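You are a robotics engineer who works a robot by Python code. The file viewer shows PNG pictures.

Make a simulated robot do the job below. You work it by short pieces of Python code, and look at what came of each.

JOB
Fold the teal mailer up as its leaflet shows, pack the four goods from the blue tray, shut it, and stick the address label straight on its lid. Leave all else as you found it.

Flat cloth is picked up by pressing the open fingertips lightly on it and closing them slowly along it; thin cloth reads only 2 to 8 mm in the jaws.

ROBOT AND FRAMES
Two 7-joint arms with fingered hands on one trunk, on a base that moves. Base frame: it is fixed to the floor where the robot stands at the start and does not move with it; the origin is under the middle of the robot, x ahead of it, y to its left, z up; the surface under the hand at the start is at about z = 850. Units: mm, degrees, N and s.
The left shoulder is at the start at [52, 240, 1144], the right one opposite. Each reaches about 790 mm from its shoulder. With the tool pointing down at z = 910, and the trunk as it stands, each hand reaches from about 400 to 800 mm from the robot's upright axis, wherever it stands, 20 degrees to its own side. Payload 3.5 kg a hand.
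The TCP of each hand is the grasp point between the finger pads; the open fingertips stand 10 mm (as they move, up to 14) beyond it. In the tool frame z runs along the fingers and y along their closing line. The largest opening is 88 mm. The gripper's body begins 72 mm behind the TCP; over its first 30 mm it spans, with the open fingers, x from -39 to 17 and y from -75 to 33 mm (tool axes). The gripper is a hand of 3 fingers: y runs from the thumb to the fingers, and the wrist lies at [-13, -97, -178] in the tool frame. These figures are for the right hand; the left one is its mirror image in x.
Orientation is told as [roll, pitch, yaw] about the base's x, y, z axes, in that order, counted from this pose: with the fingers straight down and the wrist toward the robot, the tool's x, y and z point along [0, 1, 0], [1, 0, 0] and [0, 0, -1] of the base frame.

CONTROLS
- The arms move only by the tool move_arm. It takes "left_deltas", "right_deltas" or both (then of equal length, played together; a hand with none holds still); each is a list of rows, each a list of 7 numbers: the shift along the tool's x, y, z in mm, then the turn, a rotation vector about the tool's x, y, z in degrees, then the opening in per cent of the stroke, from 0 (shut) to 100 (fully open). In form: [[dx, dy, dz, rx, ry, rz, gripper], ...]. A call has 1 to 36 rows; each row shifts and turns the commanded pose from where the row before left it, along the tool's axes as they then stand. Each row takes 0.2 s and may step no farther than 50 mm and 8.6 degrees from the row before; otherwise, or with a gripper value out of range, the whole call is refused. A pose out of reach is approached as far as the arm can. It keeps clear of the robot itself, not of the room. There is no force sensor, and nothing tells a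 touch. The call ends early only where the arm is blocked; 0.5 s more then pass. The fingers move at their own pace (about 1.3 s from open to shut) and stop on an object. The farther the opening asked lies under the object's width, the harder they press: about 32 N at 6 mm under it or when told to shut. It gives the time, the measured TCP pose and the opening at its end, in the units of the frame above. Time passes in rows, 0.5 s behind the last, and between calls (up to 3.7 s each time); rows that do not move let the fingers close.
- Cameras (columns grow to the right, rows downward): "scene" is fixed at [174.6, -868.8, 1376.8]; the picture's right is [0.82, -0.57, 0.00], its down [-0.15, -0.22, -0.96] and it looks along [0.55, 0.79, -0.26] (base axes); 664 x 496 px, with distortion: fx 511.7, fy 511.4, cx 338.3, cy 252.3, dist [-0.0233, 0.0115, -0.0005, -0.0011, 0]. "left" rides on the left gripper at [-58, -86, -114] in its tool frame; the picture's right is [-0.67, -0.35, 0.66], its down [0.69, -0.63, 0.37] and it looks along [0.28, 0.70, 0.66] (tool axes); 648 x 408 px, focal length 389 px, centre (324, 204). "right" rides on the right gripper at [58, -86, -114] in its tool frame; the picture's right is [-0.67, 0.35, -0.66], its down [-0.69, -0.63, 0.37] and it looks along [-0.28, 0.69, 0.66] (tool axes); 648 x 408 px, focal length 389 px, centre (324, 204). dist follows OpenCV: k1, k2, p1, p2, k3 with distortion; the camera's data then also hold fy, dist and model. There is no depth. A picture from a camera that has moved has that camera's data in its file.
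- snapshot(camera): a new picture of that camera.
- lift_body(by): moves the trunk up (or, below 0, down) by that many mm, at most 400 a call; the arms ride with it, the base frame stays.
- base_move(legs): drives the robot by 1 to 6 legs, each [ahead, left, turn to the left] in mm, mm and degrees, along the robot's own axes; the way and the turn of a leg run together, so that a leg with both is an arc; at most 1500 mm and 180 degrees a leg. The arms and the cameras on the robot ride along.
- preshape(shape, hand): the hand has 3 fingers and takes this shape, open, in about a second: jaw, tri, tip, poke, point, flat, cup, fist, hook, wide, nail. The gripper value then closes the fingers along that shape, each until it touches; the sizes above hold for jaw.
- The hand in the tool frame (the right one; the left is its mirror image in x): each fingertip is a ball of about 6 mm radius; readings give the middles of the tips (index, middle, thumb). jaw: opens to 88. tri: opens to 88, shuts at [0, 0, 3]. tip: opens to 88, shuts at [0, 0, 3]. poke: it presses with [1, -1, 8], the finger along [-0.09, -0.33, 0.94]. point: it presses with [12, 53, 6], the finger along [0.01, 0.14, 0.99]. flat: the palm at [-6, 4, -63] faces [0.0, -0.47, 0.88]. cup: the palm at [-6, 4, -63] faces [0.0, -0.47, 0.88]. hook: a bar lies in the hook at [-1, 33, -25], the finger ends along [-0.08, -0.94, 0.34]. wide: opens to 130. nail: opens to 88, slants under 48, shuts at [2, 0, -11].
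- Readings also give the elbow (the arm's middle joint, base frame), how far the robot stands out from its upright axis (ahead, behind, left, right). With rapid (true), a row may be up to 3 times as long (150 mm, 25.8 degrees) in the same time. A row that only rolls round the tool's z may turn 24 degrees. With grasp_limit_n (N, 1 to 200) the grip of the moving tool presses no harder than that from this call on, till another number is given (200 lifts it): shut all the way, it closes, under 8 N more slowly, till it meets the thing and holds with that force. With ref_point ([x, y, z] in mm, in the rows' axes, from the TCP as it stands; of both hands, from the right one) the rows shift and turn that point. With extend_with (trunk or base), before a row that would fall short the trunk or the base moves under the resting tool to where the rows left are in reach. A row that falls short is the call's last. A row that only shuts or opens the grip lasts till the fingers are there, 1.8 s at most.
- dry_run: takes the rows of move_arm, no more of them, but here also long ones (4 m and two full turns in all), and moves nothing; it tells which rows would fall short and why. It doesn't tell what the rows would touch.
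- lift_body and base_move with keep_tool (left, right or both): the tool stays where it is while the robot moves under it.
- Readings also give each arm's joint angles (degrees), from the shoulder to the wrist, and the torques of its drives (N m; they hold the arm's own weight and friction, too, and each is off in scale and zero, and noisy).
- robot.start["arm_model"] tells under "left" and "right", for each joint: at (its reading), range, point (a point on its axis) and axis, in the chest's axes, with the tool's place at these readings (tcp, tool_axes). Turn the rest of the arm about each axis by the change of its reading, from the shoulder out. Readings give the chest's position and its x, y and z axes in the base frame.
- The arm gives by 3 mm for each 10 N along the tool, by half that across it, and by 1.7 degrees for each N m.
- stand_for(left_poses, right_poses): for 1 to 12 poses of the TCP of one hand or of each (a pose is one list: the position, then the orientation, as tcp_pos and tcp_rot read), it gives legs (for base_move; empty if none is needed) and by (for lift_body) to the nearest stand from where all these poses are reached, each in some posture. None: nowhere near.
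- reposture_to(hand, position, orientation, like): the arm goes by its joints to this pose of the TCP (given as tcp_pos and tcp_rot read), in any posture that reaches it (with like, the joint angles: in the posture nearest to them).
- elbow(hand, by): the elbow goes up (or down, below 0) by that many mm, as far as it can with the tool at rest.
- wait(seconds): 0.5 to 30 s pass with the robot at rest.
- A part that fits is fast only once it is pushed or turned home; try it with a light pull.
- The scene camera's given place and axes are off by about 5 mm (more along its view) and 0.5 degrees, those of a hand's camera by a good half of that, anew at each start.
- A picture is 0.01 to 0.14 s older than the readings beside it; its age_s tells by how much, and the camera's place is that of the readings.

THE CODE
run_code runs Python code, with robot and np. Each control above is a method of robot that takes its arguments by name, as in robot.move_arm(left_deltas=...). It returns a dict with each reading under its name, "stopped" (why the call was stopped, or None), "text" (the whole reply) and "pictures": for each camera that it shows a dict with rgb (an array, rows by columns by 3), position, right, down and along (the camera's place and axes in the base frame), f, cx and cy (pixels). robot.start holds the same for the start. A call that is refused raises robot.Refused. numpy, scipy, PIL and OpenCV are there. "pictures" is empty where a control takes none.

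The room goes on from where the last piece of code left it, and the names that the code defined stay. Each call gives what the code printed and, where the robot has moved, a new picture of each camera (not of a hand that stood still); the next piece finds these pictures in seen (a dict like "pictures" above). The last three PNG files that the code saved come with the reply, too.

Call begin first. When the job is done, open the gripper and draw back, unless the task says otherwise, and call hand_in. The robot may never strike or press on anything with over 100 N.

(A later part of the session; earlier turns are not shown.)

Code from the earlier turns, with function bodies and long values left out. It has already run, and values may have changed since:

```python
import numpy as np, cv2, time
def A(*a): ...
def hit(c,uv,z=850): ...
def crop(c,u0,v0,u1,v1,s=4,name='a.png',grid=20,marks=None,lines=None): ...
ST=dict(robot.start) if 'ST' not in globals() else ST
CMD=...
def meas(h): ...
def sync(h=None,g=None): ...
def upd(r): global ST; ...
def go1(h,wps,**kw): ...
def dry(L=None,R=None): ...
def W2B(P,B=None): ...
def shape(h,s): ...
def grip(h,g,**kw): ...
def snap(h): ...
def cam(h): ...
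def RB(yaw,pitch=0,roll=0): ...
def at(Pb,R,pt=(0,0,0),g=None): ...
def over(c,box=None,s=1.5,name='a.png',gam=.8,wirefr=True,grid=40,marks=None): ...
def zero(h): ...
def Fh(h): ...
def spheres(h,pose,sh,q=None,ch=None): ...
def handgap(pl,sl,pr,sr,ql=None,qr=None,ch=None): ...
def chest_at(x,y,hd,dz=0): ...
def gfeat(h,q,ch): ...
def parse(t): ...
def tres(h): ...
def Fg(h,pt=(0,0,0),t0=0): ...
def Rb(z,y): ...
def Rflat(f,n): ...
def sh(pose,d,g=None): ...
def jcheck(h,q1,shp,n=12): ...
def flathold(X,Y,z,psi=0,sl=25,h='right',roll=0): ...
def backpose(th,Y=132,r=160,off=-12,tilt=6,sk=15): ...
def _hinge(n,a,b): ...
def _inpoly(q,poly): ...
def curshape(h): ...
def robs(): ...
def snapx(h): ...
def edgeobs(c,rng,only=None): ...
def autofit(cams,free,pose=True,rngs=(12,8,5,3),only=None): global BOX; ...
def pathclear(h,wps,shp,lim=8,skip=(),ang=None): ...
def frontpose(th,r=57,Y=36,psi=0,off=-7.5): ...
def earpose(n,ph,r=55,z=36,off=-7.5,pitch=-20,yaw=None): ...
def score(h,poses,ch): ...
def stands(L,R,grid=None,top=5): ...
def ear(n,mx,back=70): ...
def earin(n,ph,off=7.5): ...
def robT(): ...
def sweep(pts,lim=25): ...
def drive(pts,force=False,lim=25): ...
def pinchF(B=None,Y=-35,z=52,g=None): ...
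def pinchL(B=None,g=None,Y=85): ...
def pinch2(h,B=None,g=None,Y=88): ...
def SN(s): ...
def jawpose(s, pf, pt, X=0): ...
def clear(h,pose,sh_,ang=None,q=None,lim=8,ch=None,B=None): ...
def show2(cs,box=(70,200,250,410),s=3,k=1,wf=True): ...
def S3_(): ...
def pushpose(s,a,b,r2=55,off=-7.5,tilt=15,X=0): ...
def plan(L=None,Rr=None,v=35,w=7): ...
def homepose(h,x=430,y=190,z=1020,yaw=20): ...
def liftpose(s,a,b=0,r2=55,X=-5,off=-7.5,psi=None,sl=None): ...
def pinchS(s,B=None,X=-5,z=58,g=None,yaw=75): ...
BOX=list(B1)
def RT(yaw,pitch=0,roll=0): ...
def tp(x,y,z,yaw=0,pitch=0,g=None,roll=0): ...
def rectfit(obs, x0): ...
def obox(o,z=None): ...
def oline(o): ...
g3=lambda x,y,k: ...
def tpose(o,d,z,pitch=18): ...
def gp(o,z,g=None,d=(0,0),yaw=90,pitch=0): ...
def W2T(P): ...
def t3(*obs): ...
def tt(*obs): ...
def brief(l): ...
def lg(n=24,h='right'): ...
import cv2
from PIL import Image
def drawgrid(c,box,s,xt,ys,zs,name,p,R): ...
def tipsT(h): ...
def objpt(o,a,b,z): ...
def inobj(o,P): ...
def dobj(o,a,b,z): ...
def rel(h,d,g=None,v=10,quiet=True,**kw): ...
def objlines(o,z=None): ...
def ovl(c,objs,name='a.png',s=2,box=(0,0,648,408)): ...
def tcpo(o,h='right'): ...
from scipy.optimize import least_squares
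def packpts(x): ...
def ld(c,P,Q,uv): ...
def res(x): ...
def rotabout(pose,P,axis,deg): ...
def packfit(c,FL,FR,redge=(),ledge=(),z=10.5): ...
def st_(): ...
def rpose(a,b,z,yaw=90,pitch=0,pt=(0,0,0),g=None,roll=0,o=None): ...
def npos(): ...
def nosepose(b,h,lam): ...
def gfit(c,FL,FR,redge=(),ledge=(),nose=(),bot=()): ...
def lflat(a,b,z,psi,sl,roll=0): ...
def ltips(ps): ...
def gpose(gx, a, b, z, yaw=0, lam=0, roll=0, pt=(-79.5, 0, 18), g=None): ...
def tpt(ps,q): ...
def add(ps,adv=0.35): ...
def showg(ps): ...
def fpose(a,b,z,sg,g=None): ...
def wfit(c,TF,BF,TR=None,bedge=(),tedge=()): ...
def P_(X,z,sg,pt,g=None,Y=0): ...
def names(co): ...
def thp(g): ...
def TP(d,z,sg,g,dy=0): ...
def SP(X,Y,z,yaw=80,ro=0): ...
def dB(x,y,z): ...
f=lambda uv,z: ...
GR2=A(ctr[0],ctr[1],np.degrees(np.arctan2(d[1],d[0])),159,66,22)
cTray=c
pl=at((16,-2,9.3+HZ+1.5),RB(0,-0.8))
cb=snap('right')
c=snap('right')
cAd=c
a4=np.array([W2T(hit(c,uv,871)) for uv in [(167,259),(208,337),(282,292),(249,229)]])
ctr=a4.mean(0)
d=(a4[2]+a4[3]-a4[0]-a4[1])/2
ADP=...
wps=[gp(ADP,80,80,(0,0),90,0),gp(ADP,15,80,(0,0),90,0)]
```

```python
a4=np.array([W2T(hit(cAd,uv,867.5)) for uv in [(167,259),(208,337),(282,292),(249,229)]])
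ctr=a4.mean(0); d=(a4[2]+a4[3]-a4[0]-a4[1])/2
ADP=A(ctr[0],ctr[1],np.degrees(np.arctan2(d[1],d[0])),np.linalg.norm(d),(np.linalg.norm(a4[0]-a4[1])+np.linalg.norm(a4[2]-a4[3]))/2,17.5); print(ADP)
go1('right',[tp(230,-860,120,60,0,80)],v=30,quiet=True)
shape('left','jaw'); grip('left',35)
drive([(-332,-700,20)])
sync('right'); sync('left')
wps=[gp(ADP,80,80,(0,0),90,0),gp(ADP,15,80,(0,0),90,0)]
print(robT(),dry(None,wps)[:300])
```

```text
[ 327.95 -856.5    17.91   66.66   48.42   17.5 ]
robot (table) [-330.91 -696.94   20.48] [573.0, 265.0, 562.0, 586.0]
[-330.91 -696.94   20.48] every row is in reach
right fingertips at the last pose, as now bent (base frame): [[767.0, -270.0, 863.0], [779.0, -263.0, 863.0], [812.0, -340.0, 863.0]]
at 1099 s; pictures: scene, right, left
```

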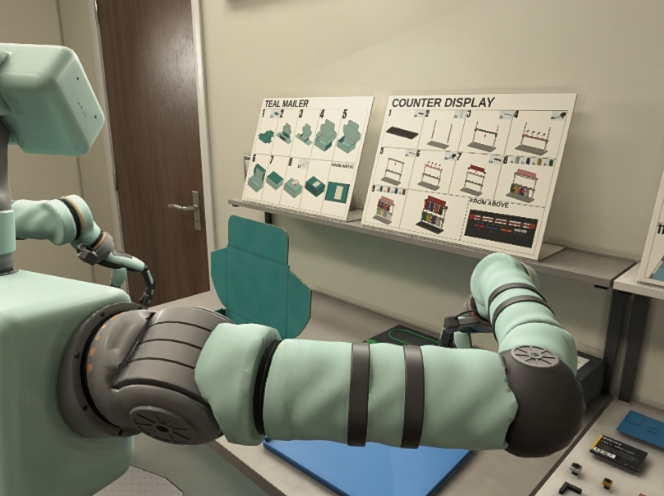

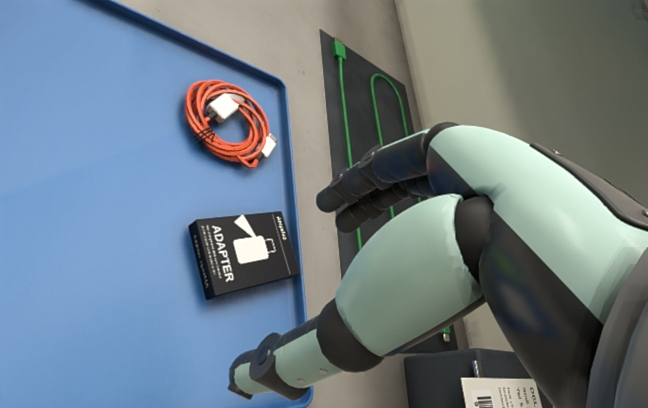

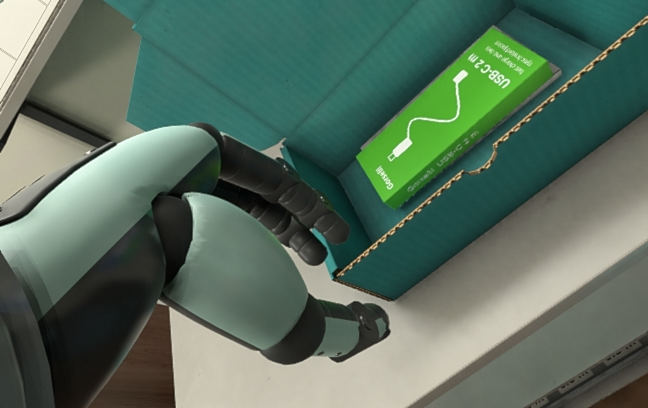

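```python
c=cam('right'); ovl(c,[objlines(ADP)],'b.png',3,(150,150,350,330)); cC=c
go1('right',[gp(ADP,70,78,(0,0),90,-0.5),gp(ADP,34,78,(0,0),90,-0.5)],v=25,quiet=True)
t=tcpo(ADP); print(t); rel('right',dobj(ADP,-1-t[0],-t[1],14.5-t[2]),v=6)
t=tcpo(ADP); print(t,inobj(ADP,tipsT('right')),Fg('right'))
grip('right',40,grasp_limit_n=18); print(ST['right_width'],tcpo(ADP),Fg('right')); HZ=tcpo(ADP)[2]-4
rel('right',A(0,0,30),v=12); print(ST['right_width'])
```

```text
[-1.41  0.46 32.9 ]
[-0.77 -0.24 17.1 ] [[ -5.34  40.58  14.37]
 [  8.36  40.47  14.52]
 [ -0.48 -42.02  13.61]] [-0.13  0.08  0.4 ]
42.2 [-0.92 -0.5  17.  ] [-0.14 -0.09  0.29]
41.1
at 1106 s; pictures: scene, right, b.png
```

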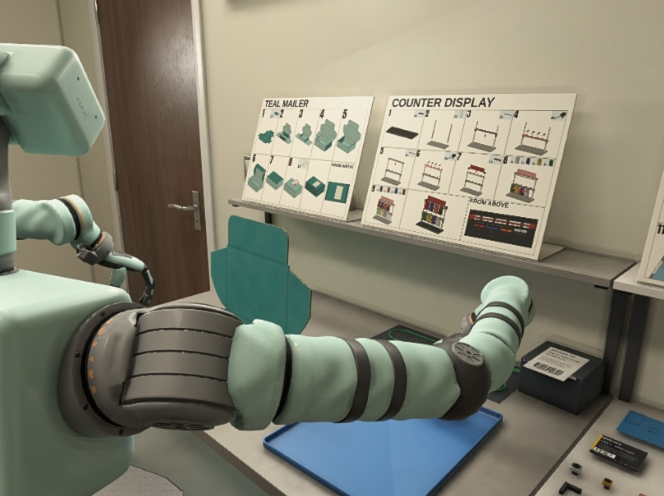

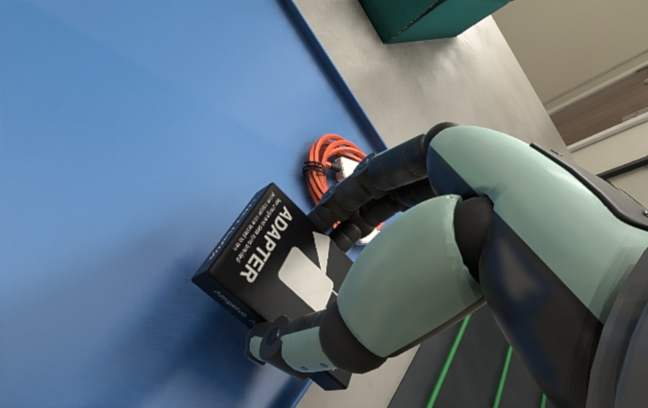

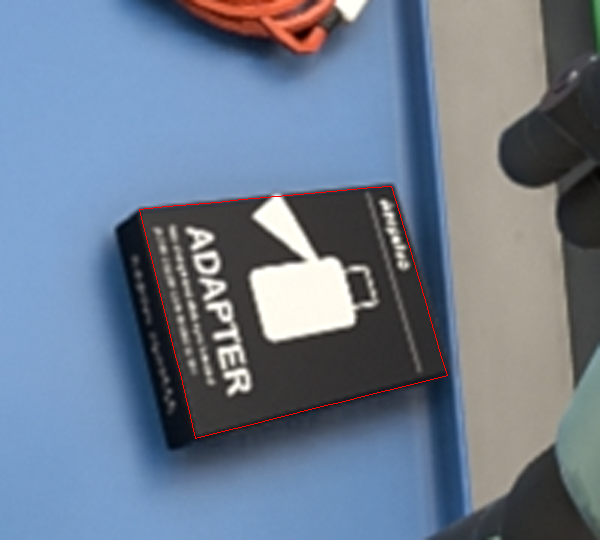

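```python
AD2=A(215,-850,-45,66,48,17.5)
go1('right',[gp(ADP,32,None,(-60,0),80,-0.5),gp(AD2,26,None,(0,0),90,-0.5),gp(AD2,17.5,None,(0,0),90,-0.5)],v=25,w=7,quiet=True)
print(ST['right_width'],tcpo(AD2),Fg('right'))
grip('right',72)
rel('right',A(0,0,14.0-tcpo(AD2)[2]),v=4); print(tcpo(AD2),inobj(AD2,tipsT('right')),Fg('right'))
c=snap('right'); ovl(c,[objlines(AD2)])
```

```text
41.2 [-0.37 -3.59 18.  ] [-0.06 -0.3   0.59]
[-0.5  -2.12 15.5 ] [[ -5.7   35.    12.31]
 [  8.6   34.44  12.05]
 [ -0.77 -40.48  11.26]] [-0.4  -0.35  0.42]
at 1110 s; pictures: scene, right, a.png
```

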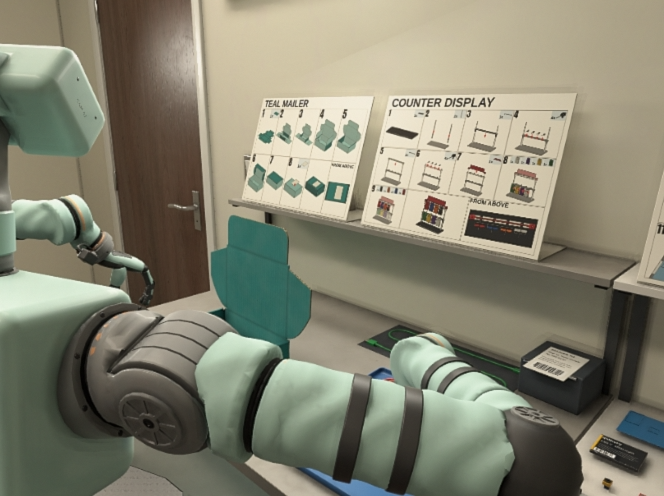

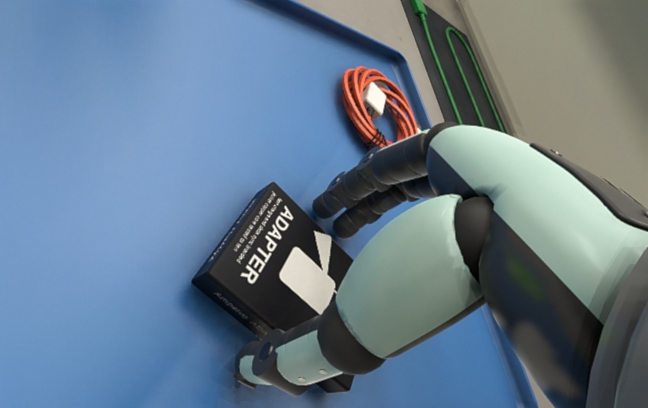

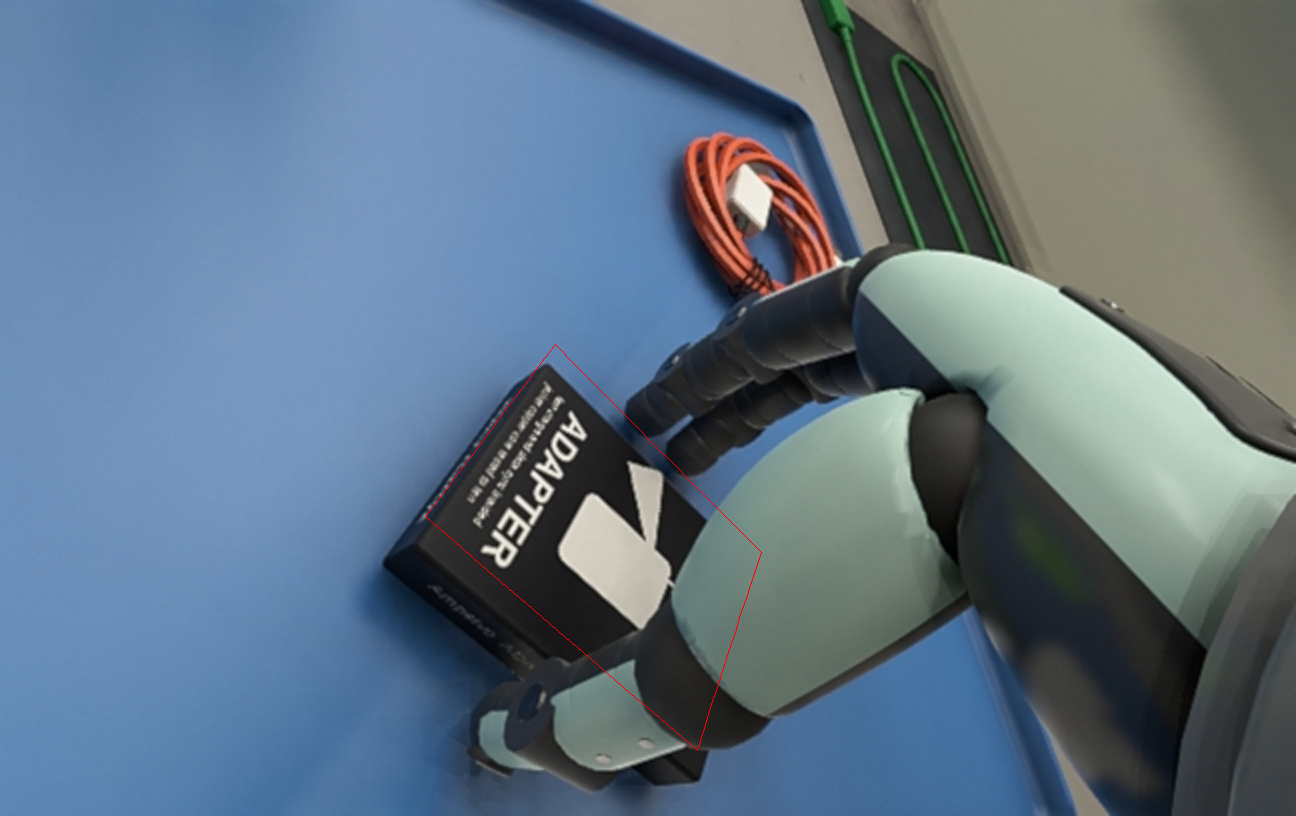

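```python
rel('right',dobj(AD2,0,-2.5,-0.8),v=4)
grip('right',40,grasp_limit_n=18); print(ST['right_width'],tcpo(AD2),Fg('right')); HZ=tcpo(AD2)[2]-4
rel('right',A(0,0,25),v=12); print(ST['right_width'])
ca=snap('right')
pl=at((18,-44,27.5+HZ+1),RB(4,-0.5))
wps=[gp(AD2,125,None,(0,0),90,-0.5),at((0,-220,128),RB(25,-0.5)),at((10,-44,125),RB(4,-0.5)),sh(pl,(0,0,40)),sh(pl,(0,0,6))]
print(pathclear('right',wps,52,lim=10),dry(None,wps)[:100])
if ST['right_width']>41:
    go1('right',wps,v=28)
    c=snap('right'); Image.fromarray(np.hstack([ca['rgb'],c['rgb']])).save('a.png')
```

```text
49.0 [-0.18 -4.78 14.2 ] [-0.11  0.23  1.82]
41.3
({'thumb-tray': (-6.0, 0.0), 'index-tray': (-6.0, 0.0), 'middle-tray': (-6.0, 0.0)}, 'margin 12') every row is in reach
right fingertips at the last pose, as now bent (base frame): [[578.0, 40.0, 89
right t 1117.8 [552.9  29.5 894.6] [ 0.  -0.6 13. ] err [-1.81 -2.17 -0.1 ] [ 0.02 -0.1   0.06] w 41.0 q [  82   19  -71   86   78 -119  139] el [ 548 -282 1084]
at 1118 s; pictures: scene, right, a.png
```

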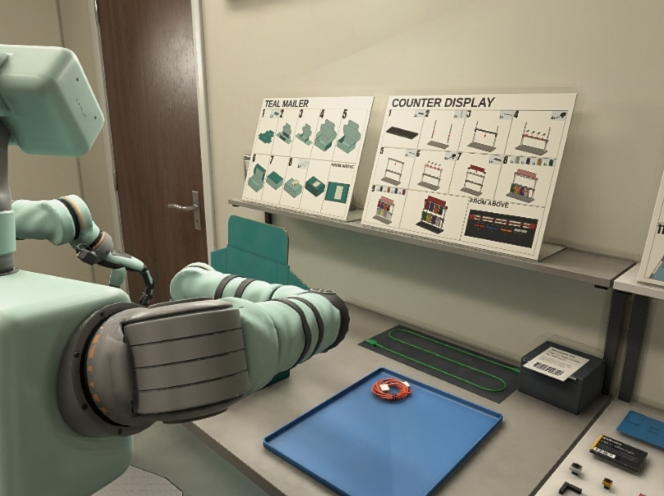

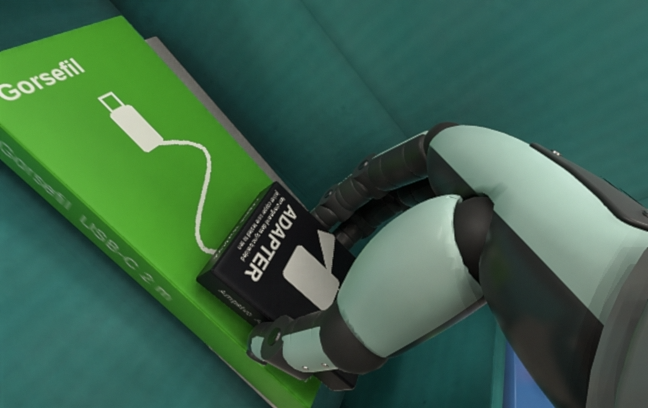

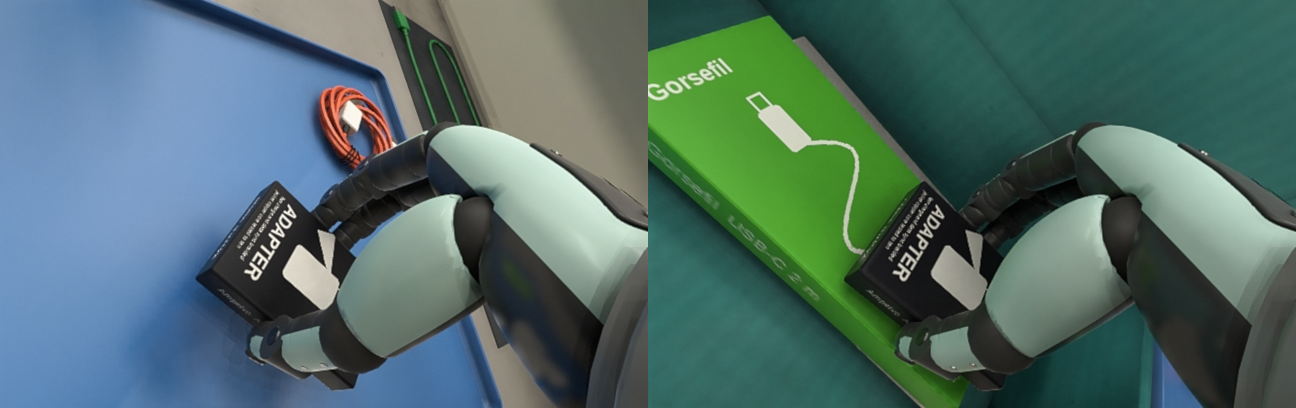

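```python
zero('right')
rel('right',dB(2,2,-3),v=4)
for i in range(5):
    rel('right',A(0,0,-1.8),v=4); F=Fh('right'); print(W2B(meas('right')[0],BOX),F)
    if F[2]>1.2: break
grip('right',70)
go1('right',[[CMD['right'][0]+dB(-2,0,40),None,None],at((-10,-50,130),RB(10,0))],v=20,quiet=True)
cb=snap('right')
go1('right',[at((0,-220,135),RB(25,0)),tp(280,-800,100,40,0,100)],v=30)
c=snap('right'); crop(c,100,60,360,300,4,'a.png',grid=10); over(cb,(0,0,648,408),1.5,'b.png')
```

```text
[ 18.72 -43.88  40.6 ] [-0.08  0.01  1.41]
right t 1126.0 [ 731.9 -258.6  949.3] [-0.1  0.2 51.3] err [-2.49 -2.37 -0.7 ] [-0.22  0.05 -0.22] w 83.3 q [ 44  73 -29 107  89 -75  41] el [ 556 -601 1096]
at 1126 s; pictures: scene, right, a.png, b.png
```

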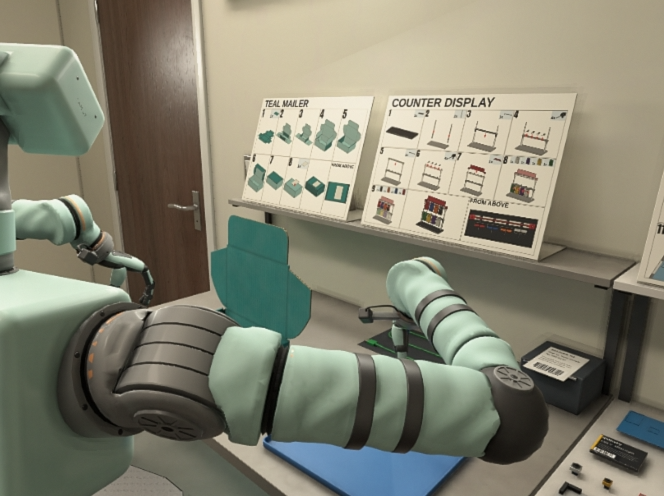

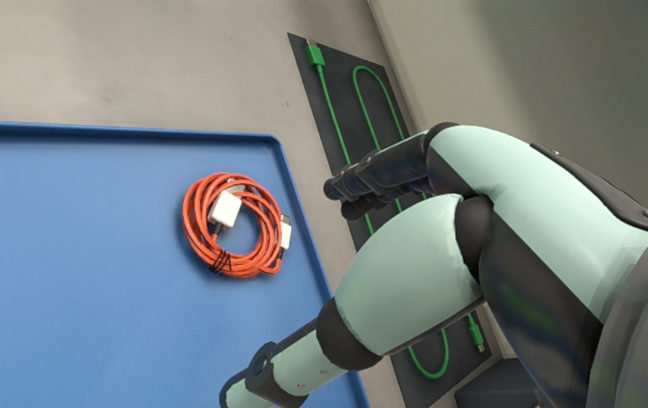

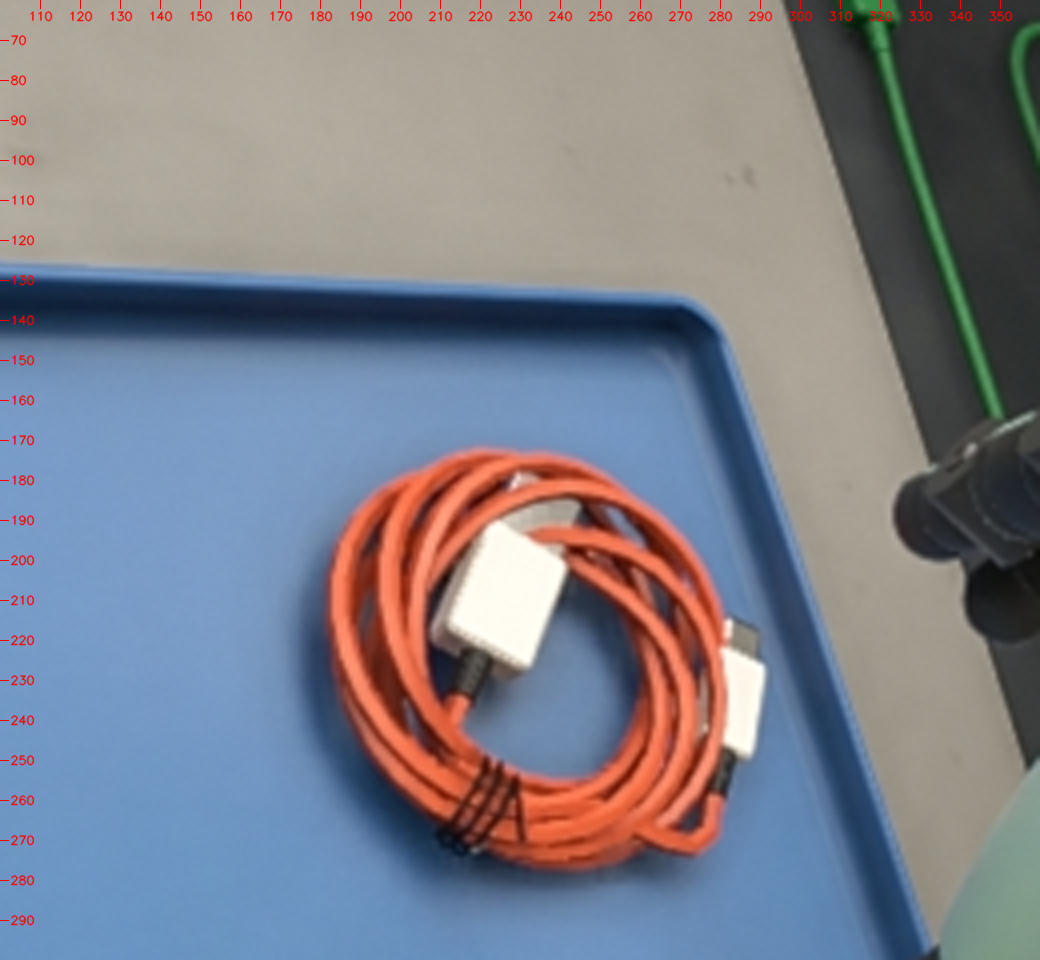

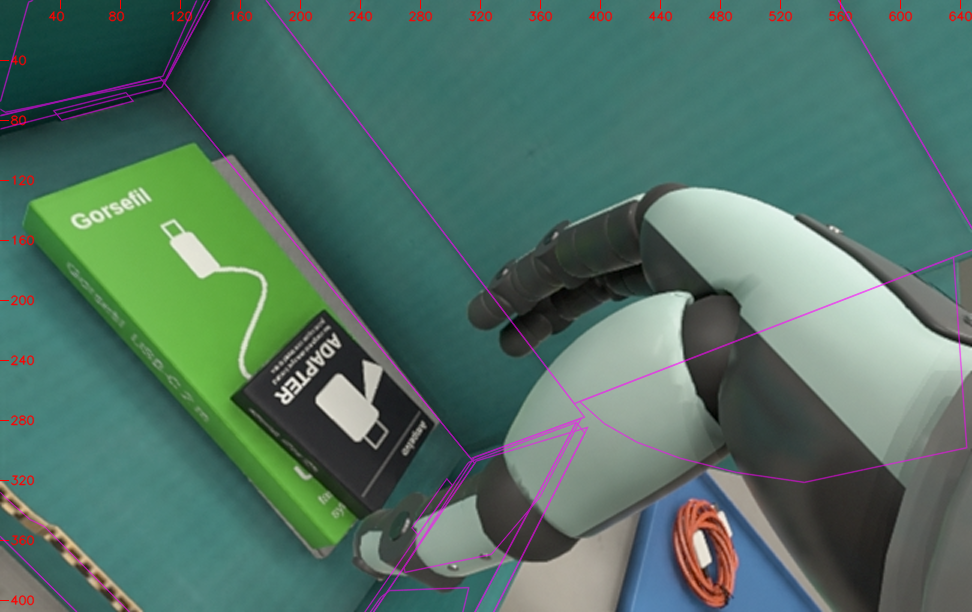

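```python
pts=np.array([W2T(hit(c,uv,861)) for uv in [(182,213),(190,186),(222,172),(250,177),(272,198),(281,230),(268,263),(245,277),(212,266),(190,246)]])
ctr=pts.mean(0)
def cres(x): return np.hypot(pts[:,0]-x[0],pts[:,1]-x[1])-x[2]
s=least_squares(cres,[ctr[0],ctr[1],33]); print(s.x,s.fun.round(1), np.degrees(np.arctan2(pts[:,1]-s.x[1],pts[:,0]-s.x[0])).round(0))
print('plug top',tt((c,(226,209)),(cAd,(162,127)),(cC,(224,107))),'small plug',W2T(hit(c,(286,235),858)),'tie',W2T(hit(c,(220,260),865)))
print('rims',W2T(hit(c,(200,133),865)),W2T(hit(c,(305,215),865)))
COIL=A(s.x[0],s.x[1],-20,2*s.x[2],2*s.x[2],17)
```

```text
[ 311.92 -752.32   34.94] [-0.2  0.  -1.3  0.9  1.  -0.6 -1.2  1.  -0.4  0.8] [ 168.  136.   92.   57.   23.  -16.  -63.  -96. -132. -160.]
plug top (array([ 305.83, -744.51,   12.34]), ([array([-0.2, -0.1]), array([ 0.6, -0.4]), array([-0.4,  0.4])],)) small plug [ 350.58 -765.06    8.  ] tie [ 292.21 -776.05   15.  ]
rims [ 299.34 -693.62   15.  ] [ 366.98 -753.9    15.  ]
at 1126 s; pictures: none, as the robot has not moved
```

```python
go1('right',[gp(COIL,60,98,(0,0),90,-1),gp(COIL,32,98,(0,0),90,-1)],v=25,quiet=True)
t=tcpo(COIL); print(t); rel('right',dobj(COIL,-1-t[0],-t[1],17-t[2]),v=6)
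zero('right')
for i in range(6):
    t=tcpo(COIL); rel('right',dobj(COIL,(-1-t[0])*0.5,-t[1]*0.5,-1.3),v=4); F=Fh('right'); print(tcpo(COIL),inobj(COIL,tipsT('right'))[:,2],F)
    if F[2]>1.0 or tcpo(COIL)[2]<13.2: break
grip('right',62,grasp_limit_n=12); print(ST['right_width'],tcpo(COIL),inobj(COIL,tipsT('right')),Fh('right')); HZ=tcpo(COIL)[2]-4
ca=snap('right')
rel('right',A(0,0,22),v=8); print(ST['right_width'],ST['right_fingertips'])
cb=snap('right'); Image.fromarray(np.hstack([ca['rgb'],cb['rgb']])).save('a.png')
```

```text
[-0.77 -3.22 34.  ]
[-0.59  1.66 14.7 ] [14.64 11.96 12.65] [ 0.32  0.46 -0.57]
[-0.57  1.56 13.3 ] [13.24 10.56 11.25] [ 0.49  0.62 -0.5 ]
[-2.15 -0.09 12.6 ] [12.54 11.18 10.55] [0.63 0.48 1.72]
64.7 [-2.12 -0.29 14.8 ] [[ -6.97  37.55  12.29]
 [  7.53  38.07  12.6 ]
 [ -2.06 -41.04  11.56]] [ 0.24 -0.09  3.91]
64.9 [[5.0, 38.3, 3.7], [-8.9, 39.4, 2.6], [-0.3, -38.2, 3.3]]
at 1132 s; pictures: scene, right, a.png
```

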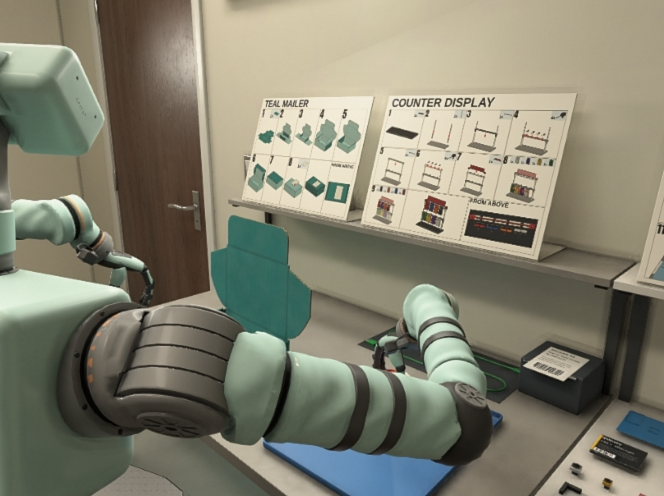

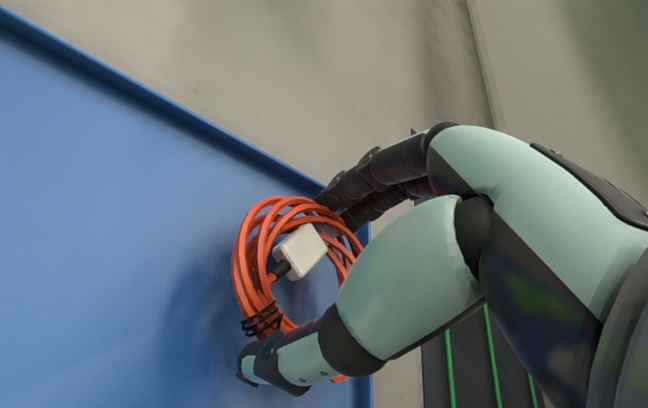

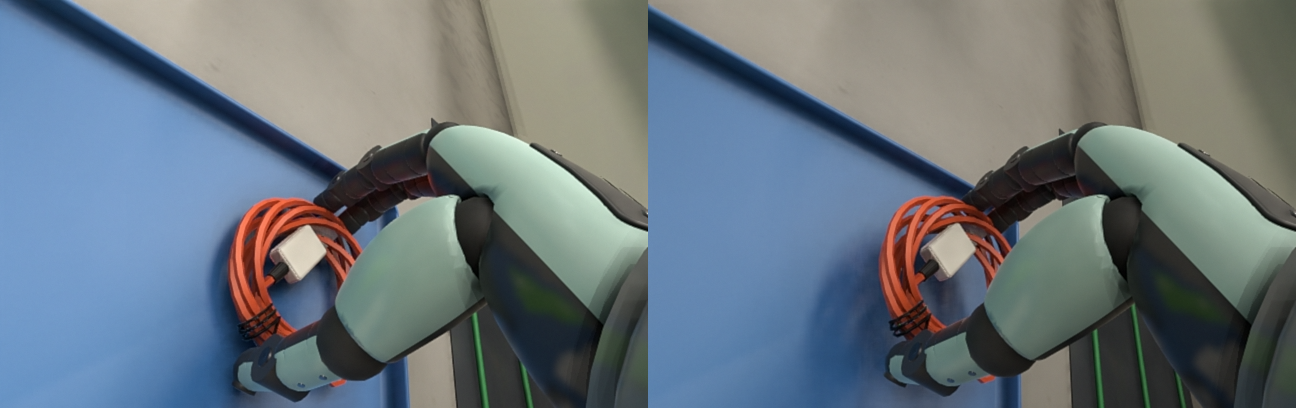

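```python
r=robot.wait(seconds=2); upd(r); print(ST['right_width'],ST['right_fingertips'])
cc=snap('right')
dif=np.abs(cc['rgb'][190:350,225:340].astype(int)-cb['rgb'][190:350,225:340]).mean(); print(dif)
pl=at((17,41,27.5+HZ+1),RB(4,-1))
wps=[gp(COIL,120,None,(-30,0),80,-1),at((0,-200,125),RB(25,-1)),at((5,30,125),RB(4,-1)),sh(pl,(0,0,40)),sh(pl,(0,0,6))]
print(pathclear('right',wps,75,lim=10),dry(None,wps)[:200],handgap(CMD['left'],35,wps[2],75),handgap(CMD['left'],35,wps[4],75))
Image.fromarray(np.hstack([cb['rgb'],cc['rgb']])).save('a.png')
```

```text
64.9 [[5.0, 38.3, 3.7], [-8.9, 39.4, 2.6], [-0.3, -38.2, 3.3]]
4.621757246376812
({'thumb-tray': (-6.0, 0.0), 'index-tray': (-6.0, 0.0), 'middle-tray': (-6.0, 0.0)}, 'margin 16') every row is in reach
right fingertips at the last pose, as now bent (base frame): [[576.0, 127.0, 892.0], [580.0, 114.0, 893.0], [503.0, 106.0, 891.0]] (-3, 'middle', 'cam') (3, 'index', 'wrist')
at 1134 s; pictures: scene, a.png
```

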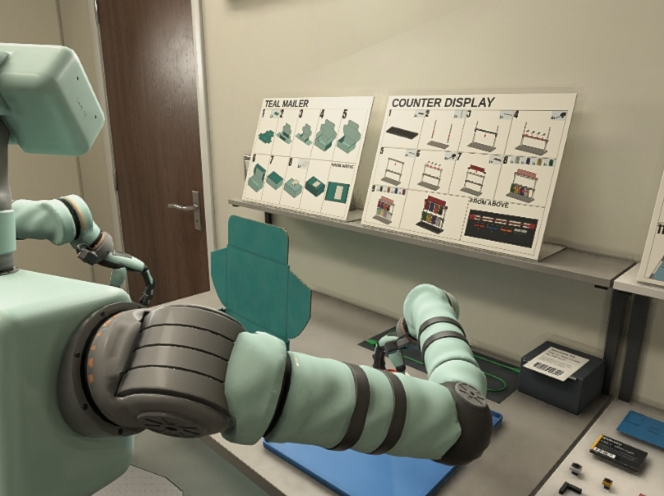

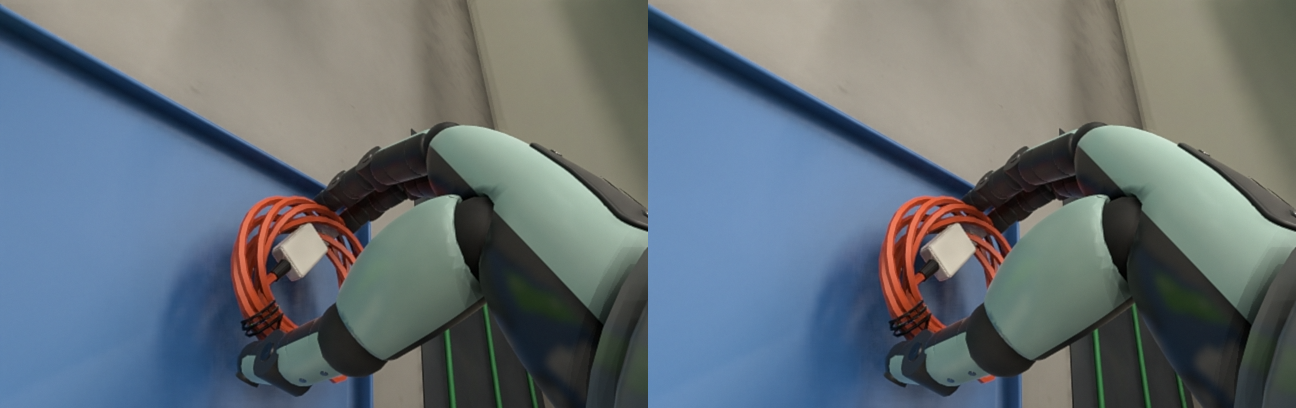

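```python
lp=[CMD['left'][0]+dB(-30,190,10),None,None]
print(dry([lp],None)[:100])
go1('left',[lp],v=35)
print(handgap(CMD['left'],35,wps[2],75),handgap(CMD['left'],35,wps[4],75))
go1('right',wps,v=26)
zero('right')
for i in range(6):
    rel('right',A(0,0,-1.8),v=4); F=Fh('right'); print(W2B(meas('right')[0],BOX),F)
    if F[2]>1.2: break
```

```text
every row is in reach
left fingertips at the last pose, as now bent (base frame): [[338.0, 298.0, 10
left t 1136.5 [ 314.7  297.6 1026.7] [-0.2  0.  12.4] err [-2.03 -0.83 -0.8 ] [ 0.02 -0.1   0.  ] w 30.0 q [ 55 106 -47 113 114 -54  22] el [ -63  227 1237]
(143, 'palm', 'cam') (145, 'index', 'cam')
right t 1142.4 [537.9 112.9 894.5] [ 0.1 -1.  13.2] err [-2.61 -2.58 -0.8 ] [0.1  0.02 0.26] w 63.9 q [  88    2  -70   59   71 -107  127] el [ 484 -210 1092]
[15.57 39.72 42.3 ] [ 0.04 -0.32  0.1 ]
[16.86 39.52 40.7 ] [-0.32 -0.66  0.28]
[16.59 38.45 39.7 ] [ 0.07 -0.34  0.03]
[15.3  38.65 38.9 ] [-0.71 -1.02  3.68]
at 1144 s; pictures: scene, right, left
```

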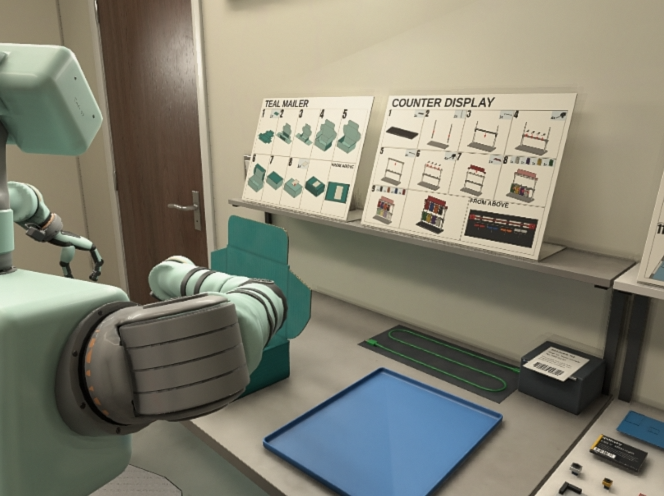

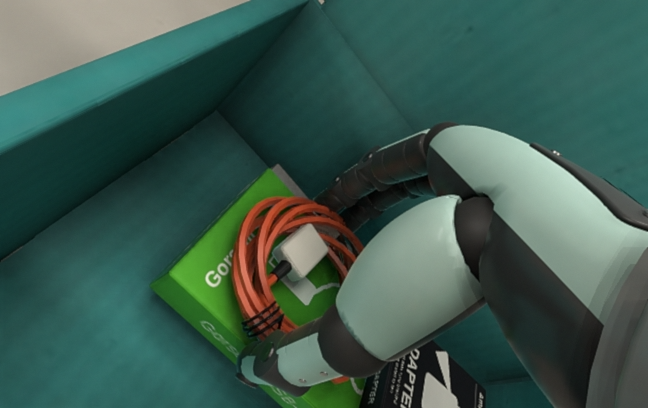

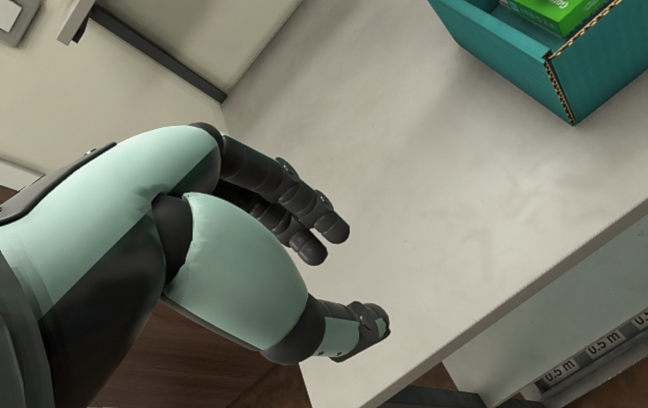

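```python
grip('right',90,grasp_limit_n=200)
go1('right',[[CMD['right'][0]+dB(-3,0,40),None,None],at((-15,0,135),RB(10,0))],v=20,quiet=True)
c=snap('right'); over(c,(0,0,648,408),1.5,'b.png')
s0=robot.start['pictures']['scene']['rgb']; s1=snap('scene')['rgb']
Image.fromarray(np.vstack([cv2.resize(s0[320:496,230:664],None,fx=2.5,fy=2.5),cv2.resize(s1[320:496,230:664],None,fx=2.5,fy=2.5)])).save('a.png')
```

```text
at 1147 s; pictures: scene, right, b.png, a.png
```

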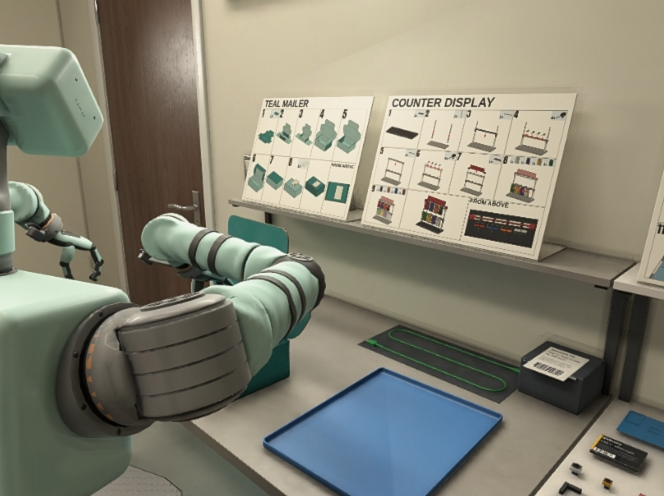

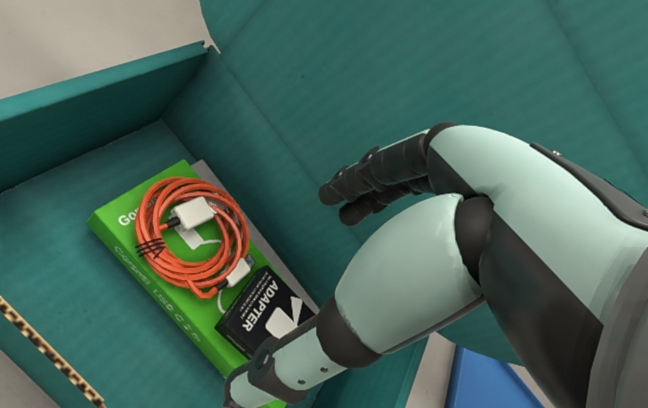

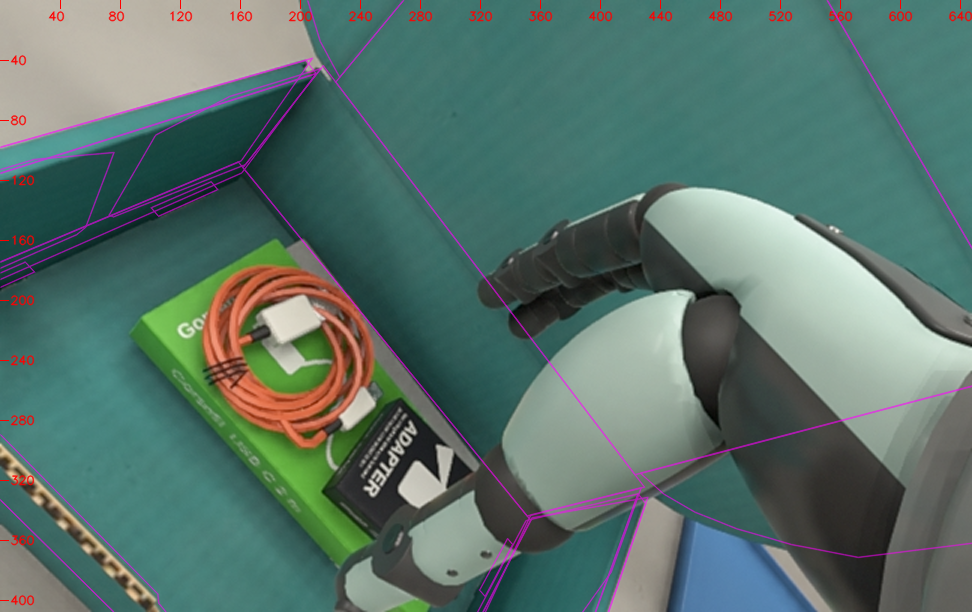

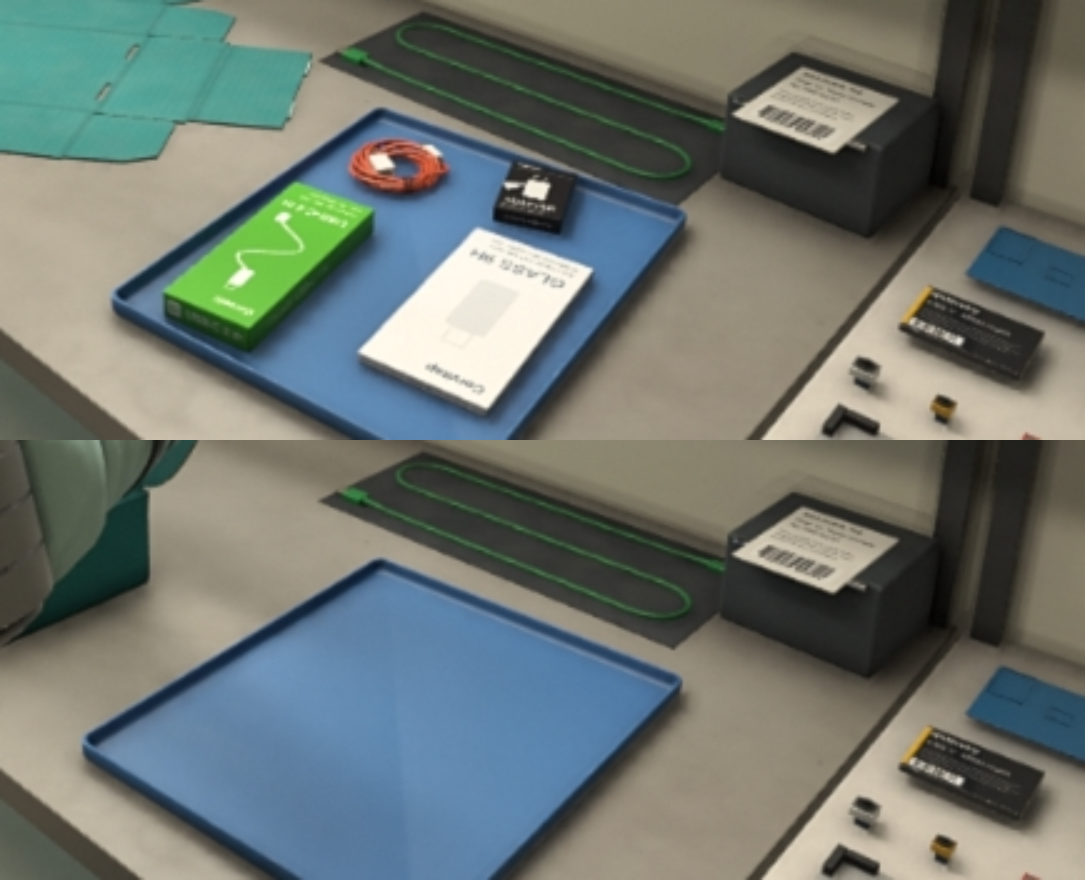

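```python
cs_=snap('scene')
for nm,a,b in [('FL',(275,441),(263.5,440)),('BL',(383,363),(383,367.5)),('BR',(504,405),(503,416))]:
    print(nm,W2T(hit(cs_,a,864)).round(0),W2T(hit(cs_,b,864)).round(0))
go1('right',[at((-10,-220,140),RB(15,0)),tp(300,-900,130,0,-15,40),tp(360,-960,130,0,-20,40)],v=30)
LV=[snap('right')]
go1('right',[tp(380,-1010,140,25,-15,40)],v=30)
LV.append(snap('right'))
crop(LV[0],0,0,648,408,2,'a.png');crop(LV[1],0,0,648,408,2,'b.png')
```

```text
FL [  52. -722.   14.] [  41. -707.   14.]
BL [ 378. -679.   14.] [ 363. -692.   14.]
BR [ 406. -938.   14.] [ 372. -953.   14.]
right t 1152.7 [ 844.7 -397.8  979.4] [  0.  -20.1  11.8] err [-0.04 -0.78 -0.6 ] [ 0.02 -0.1   0.28] w 34.2 q [ 34  92 -34 105  52 -54  85] el [ 512 -658 1162]
right t 1154.1 [ 872.9 -441.9  989.4] [  0.1 -15.   36.4] err [-1.42  0.12 -0.6 ] [ 0.08  0.06 -0.1 ] w 34.2 q [ 37  95 -38  83 115 -34  -1] el [ 511 -660 1180]
at 1154 s; pictures: scene, right, a.png, b.png
```

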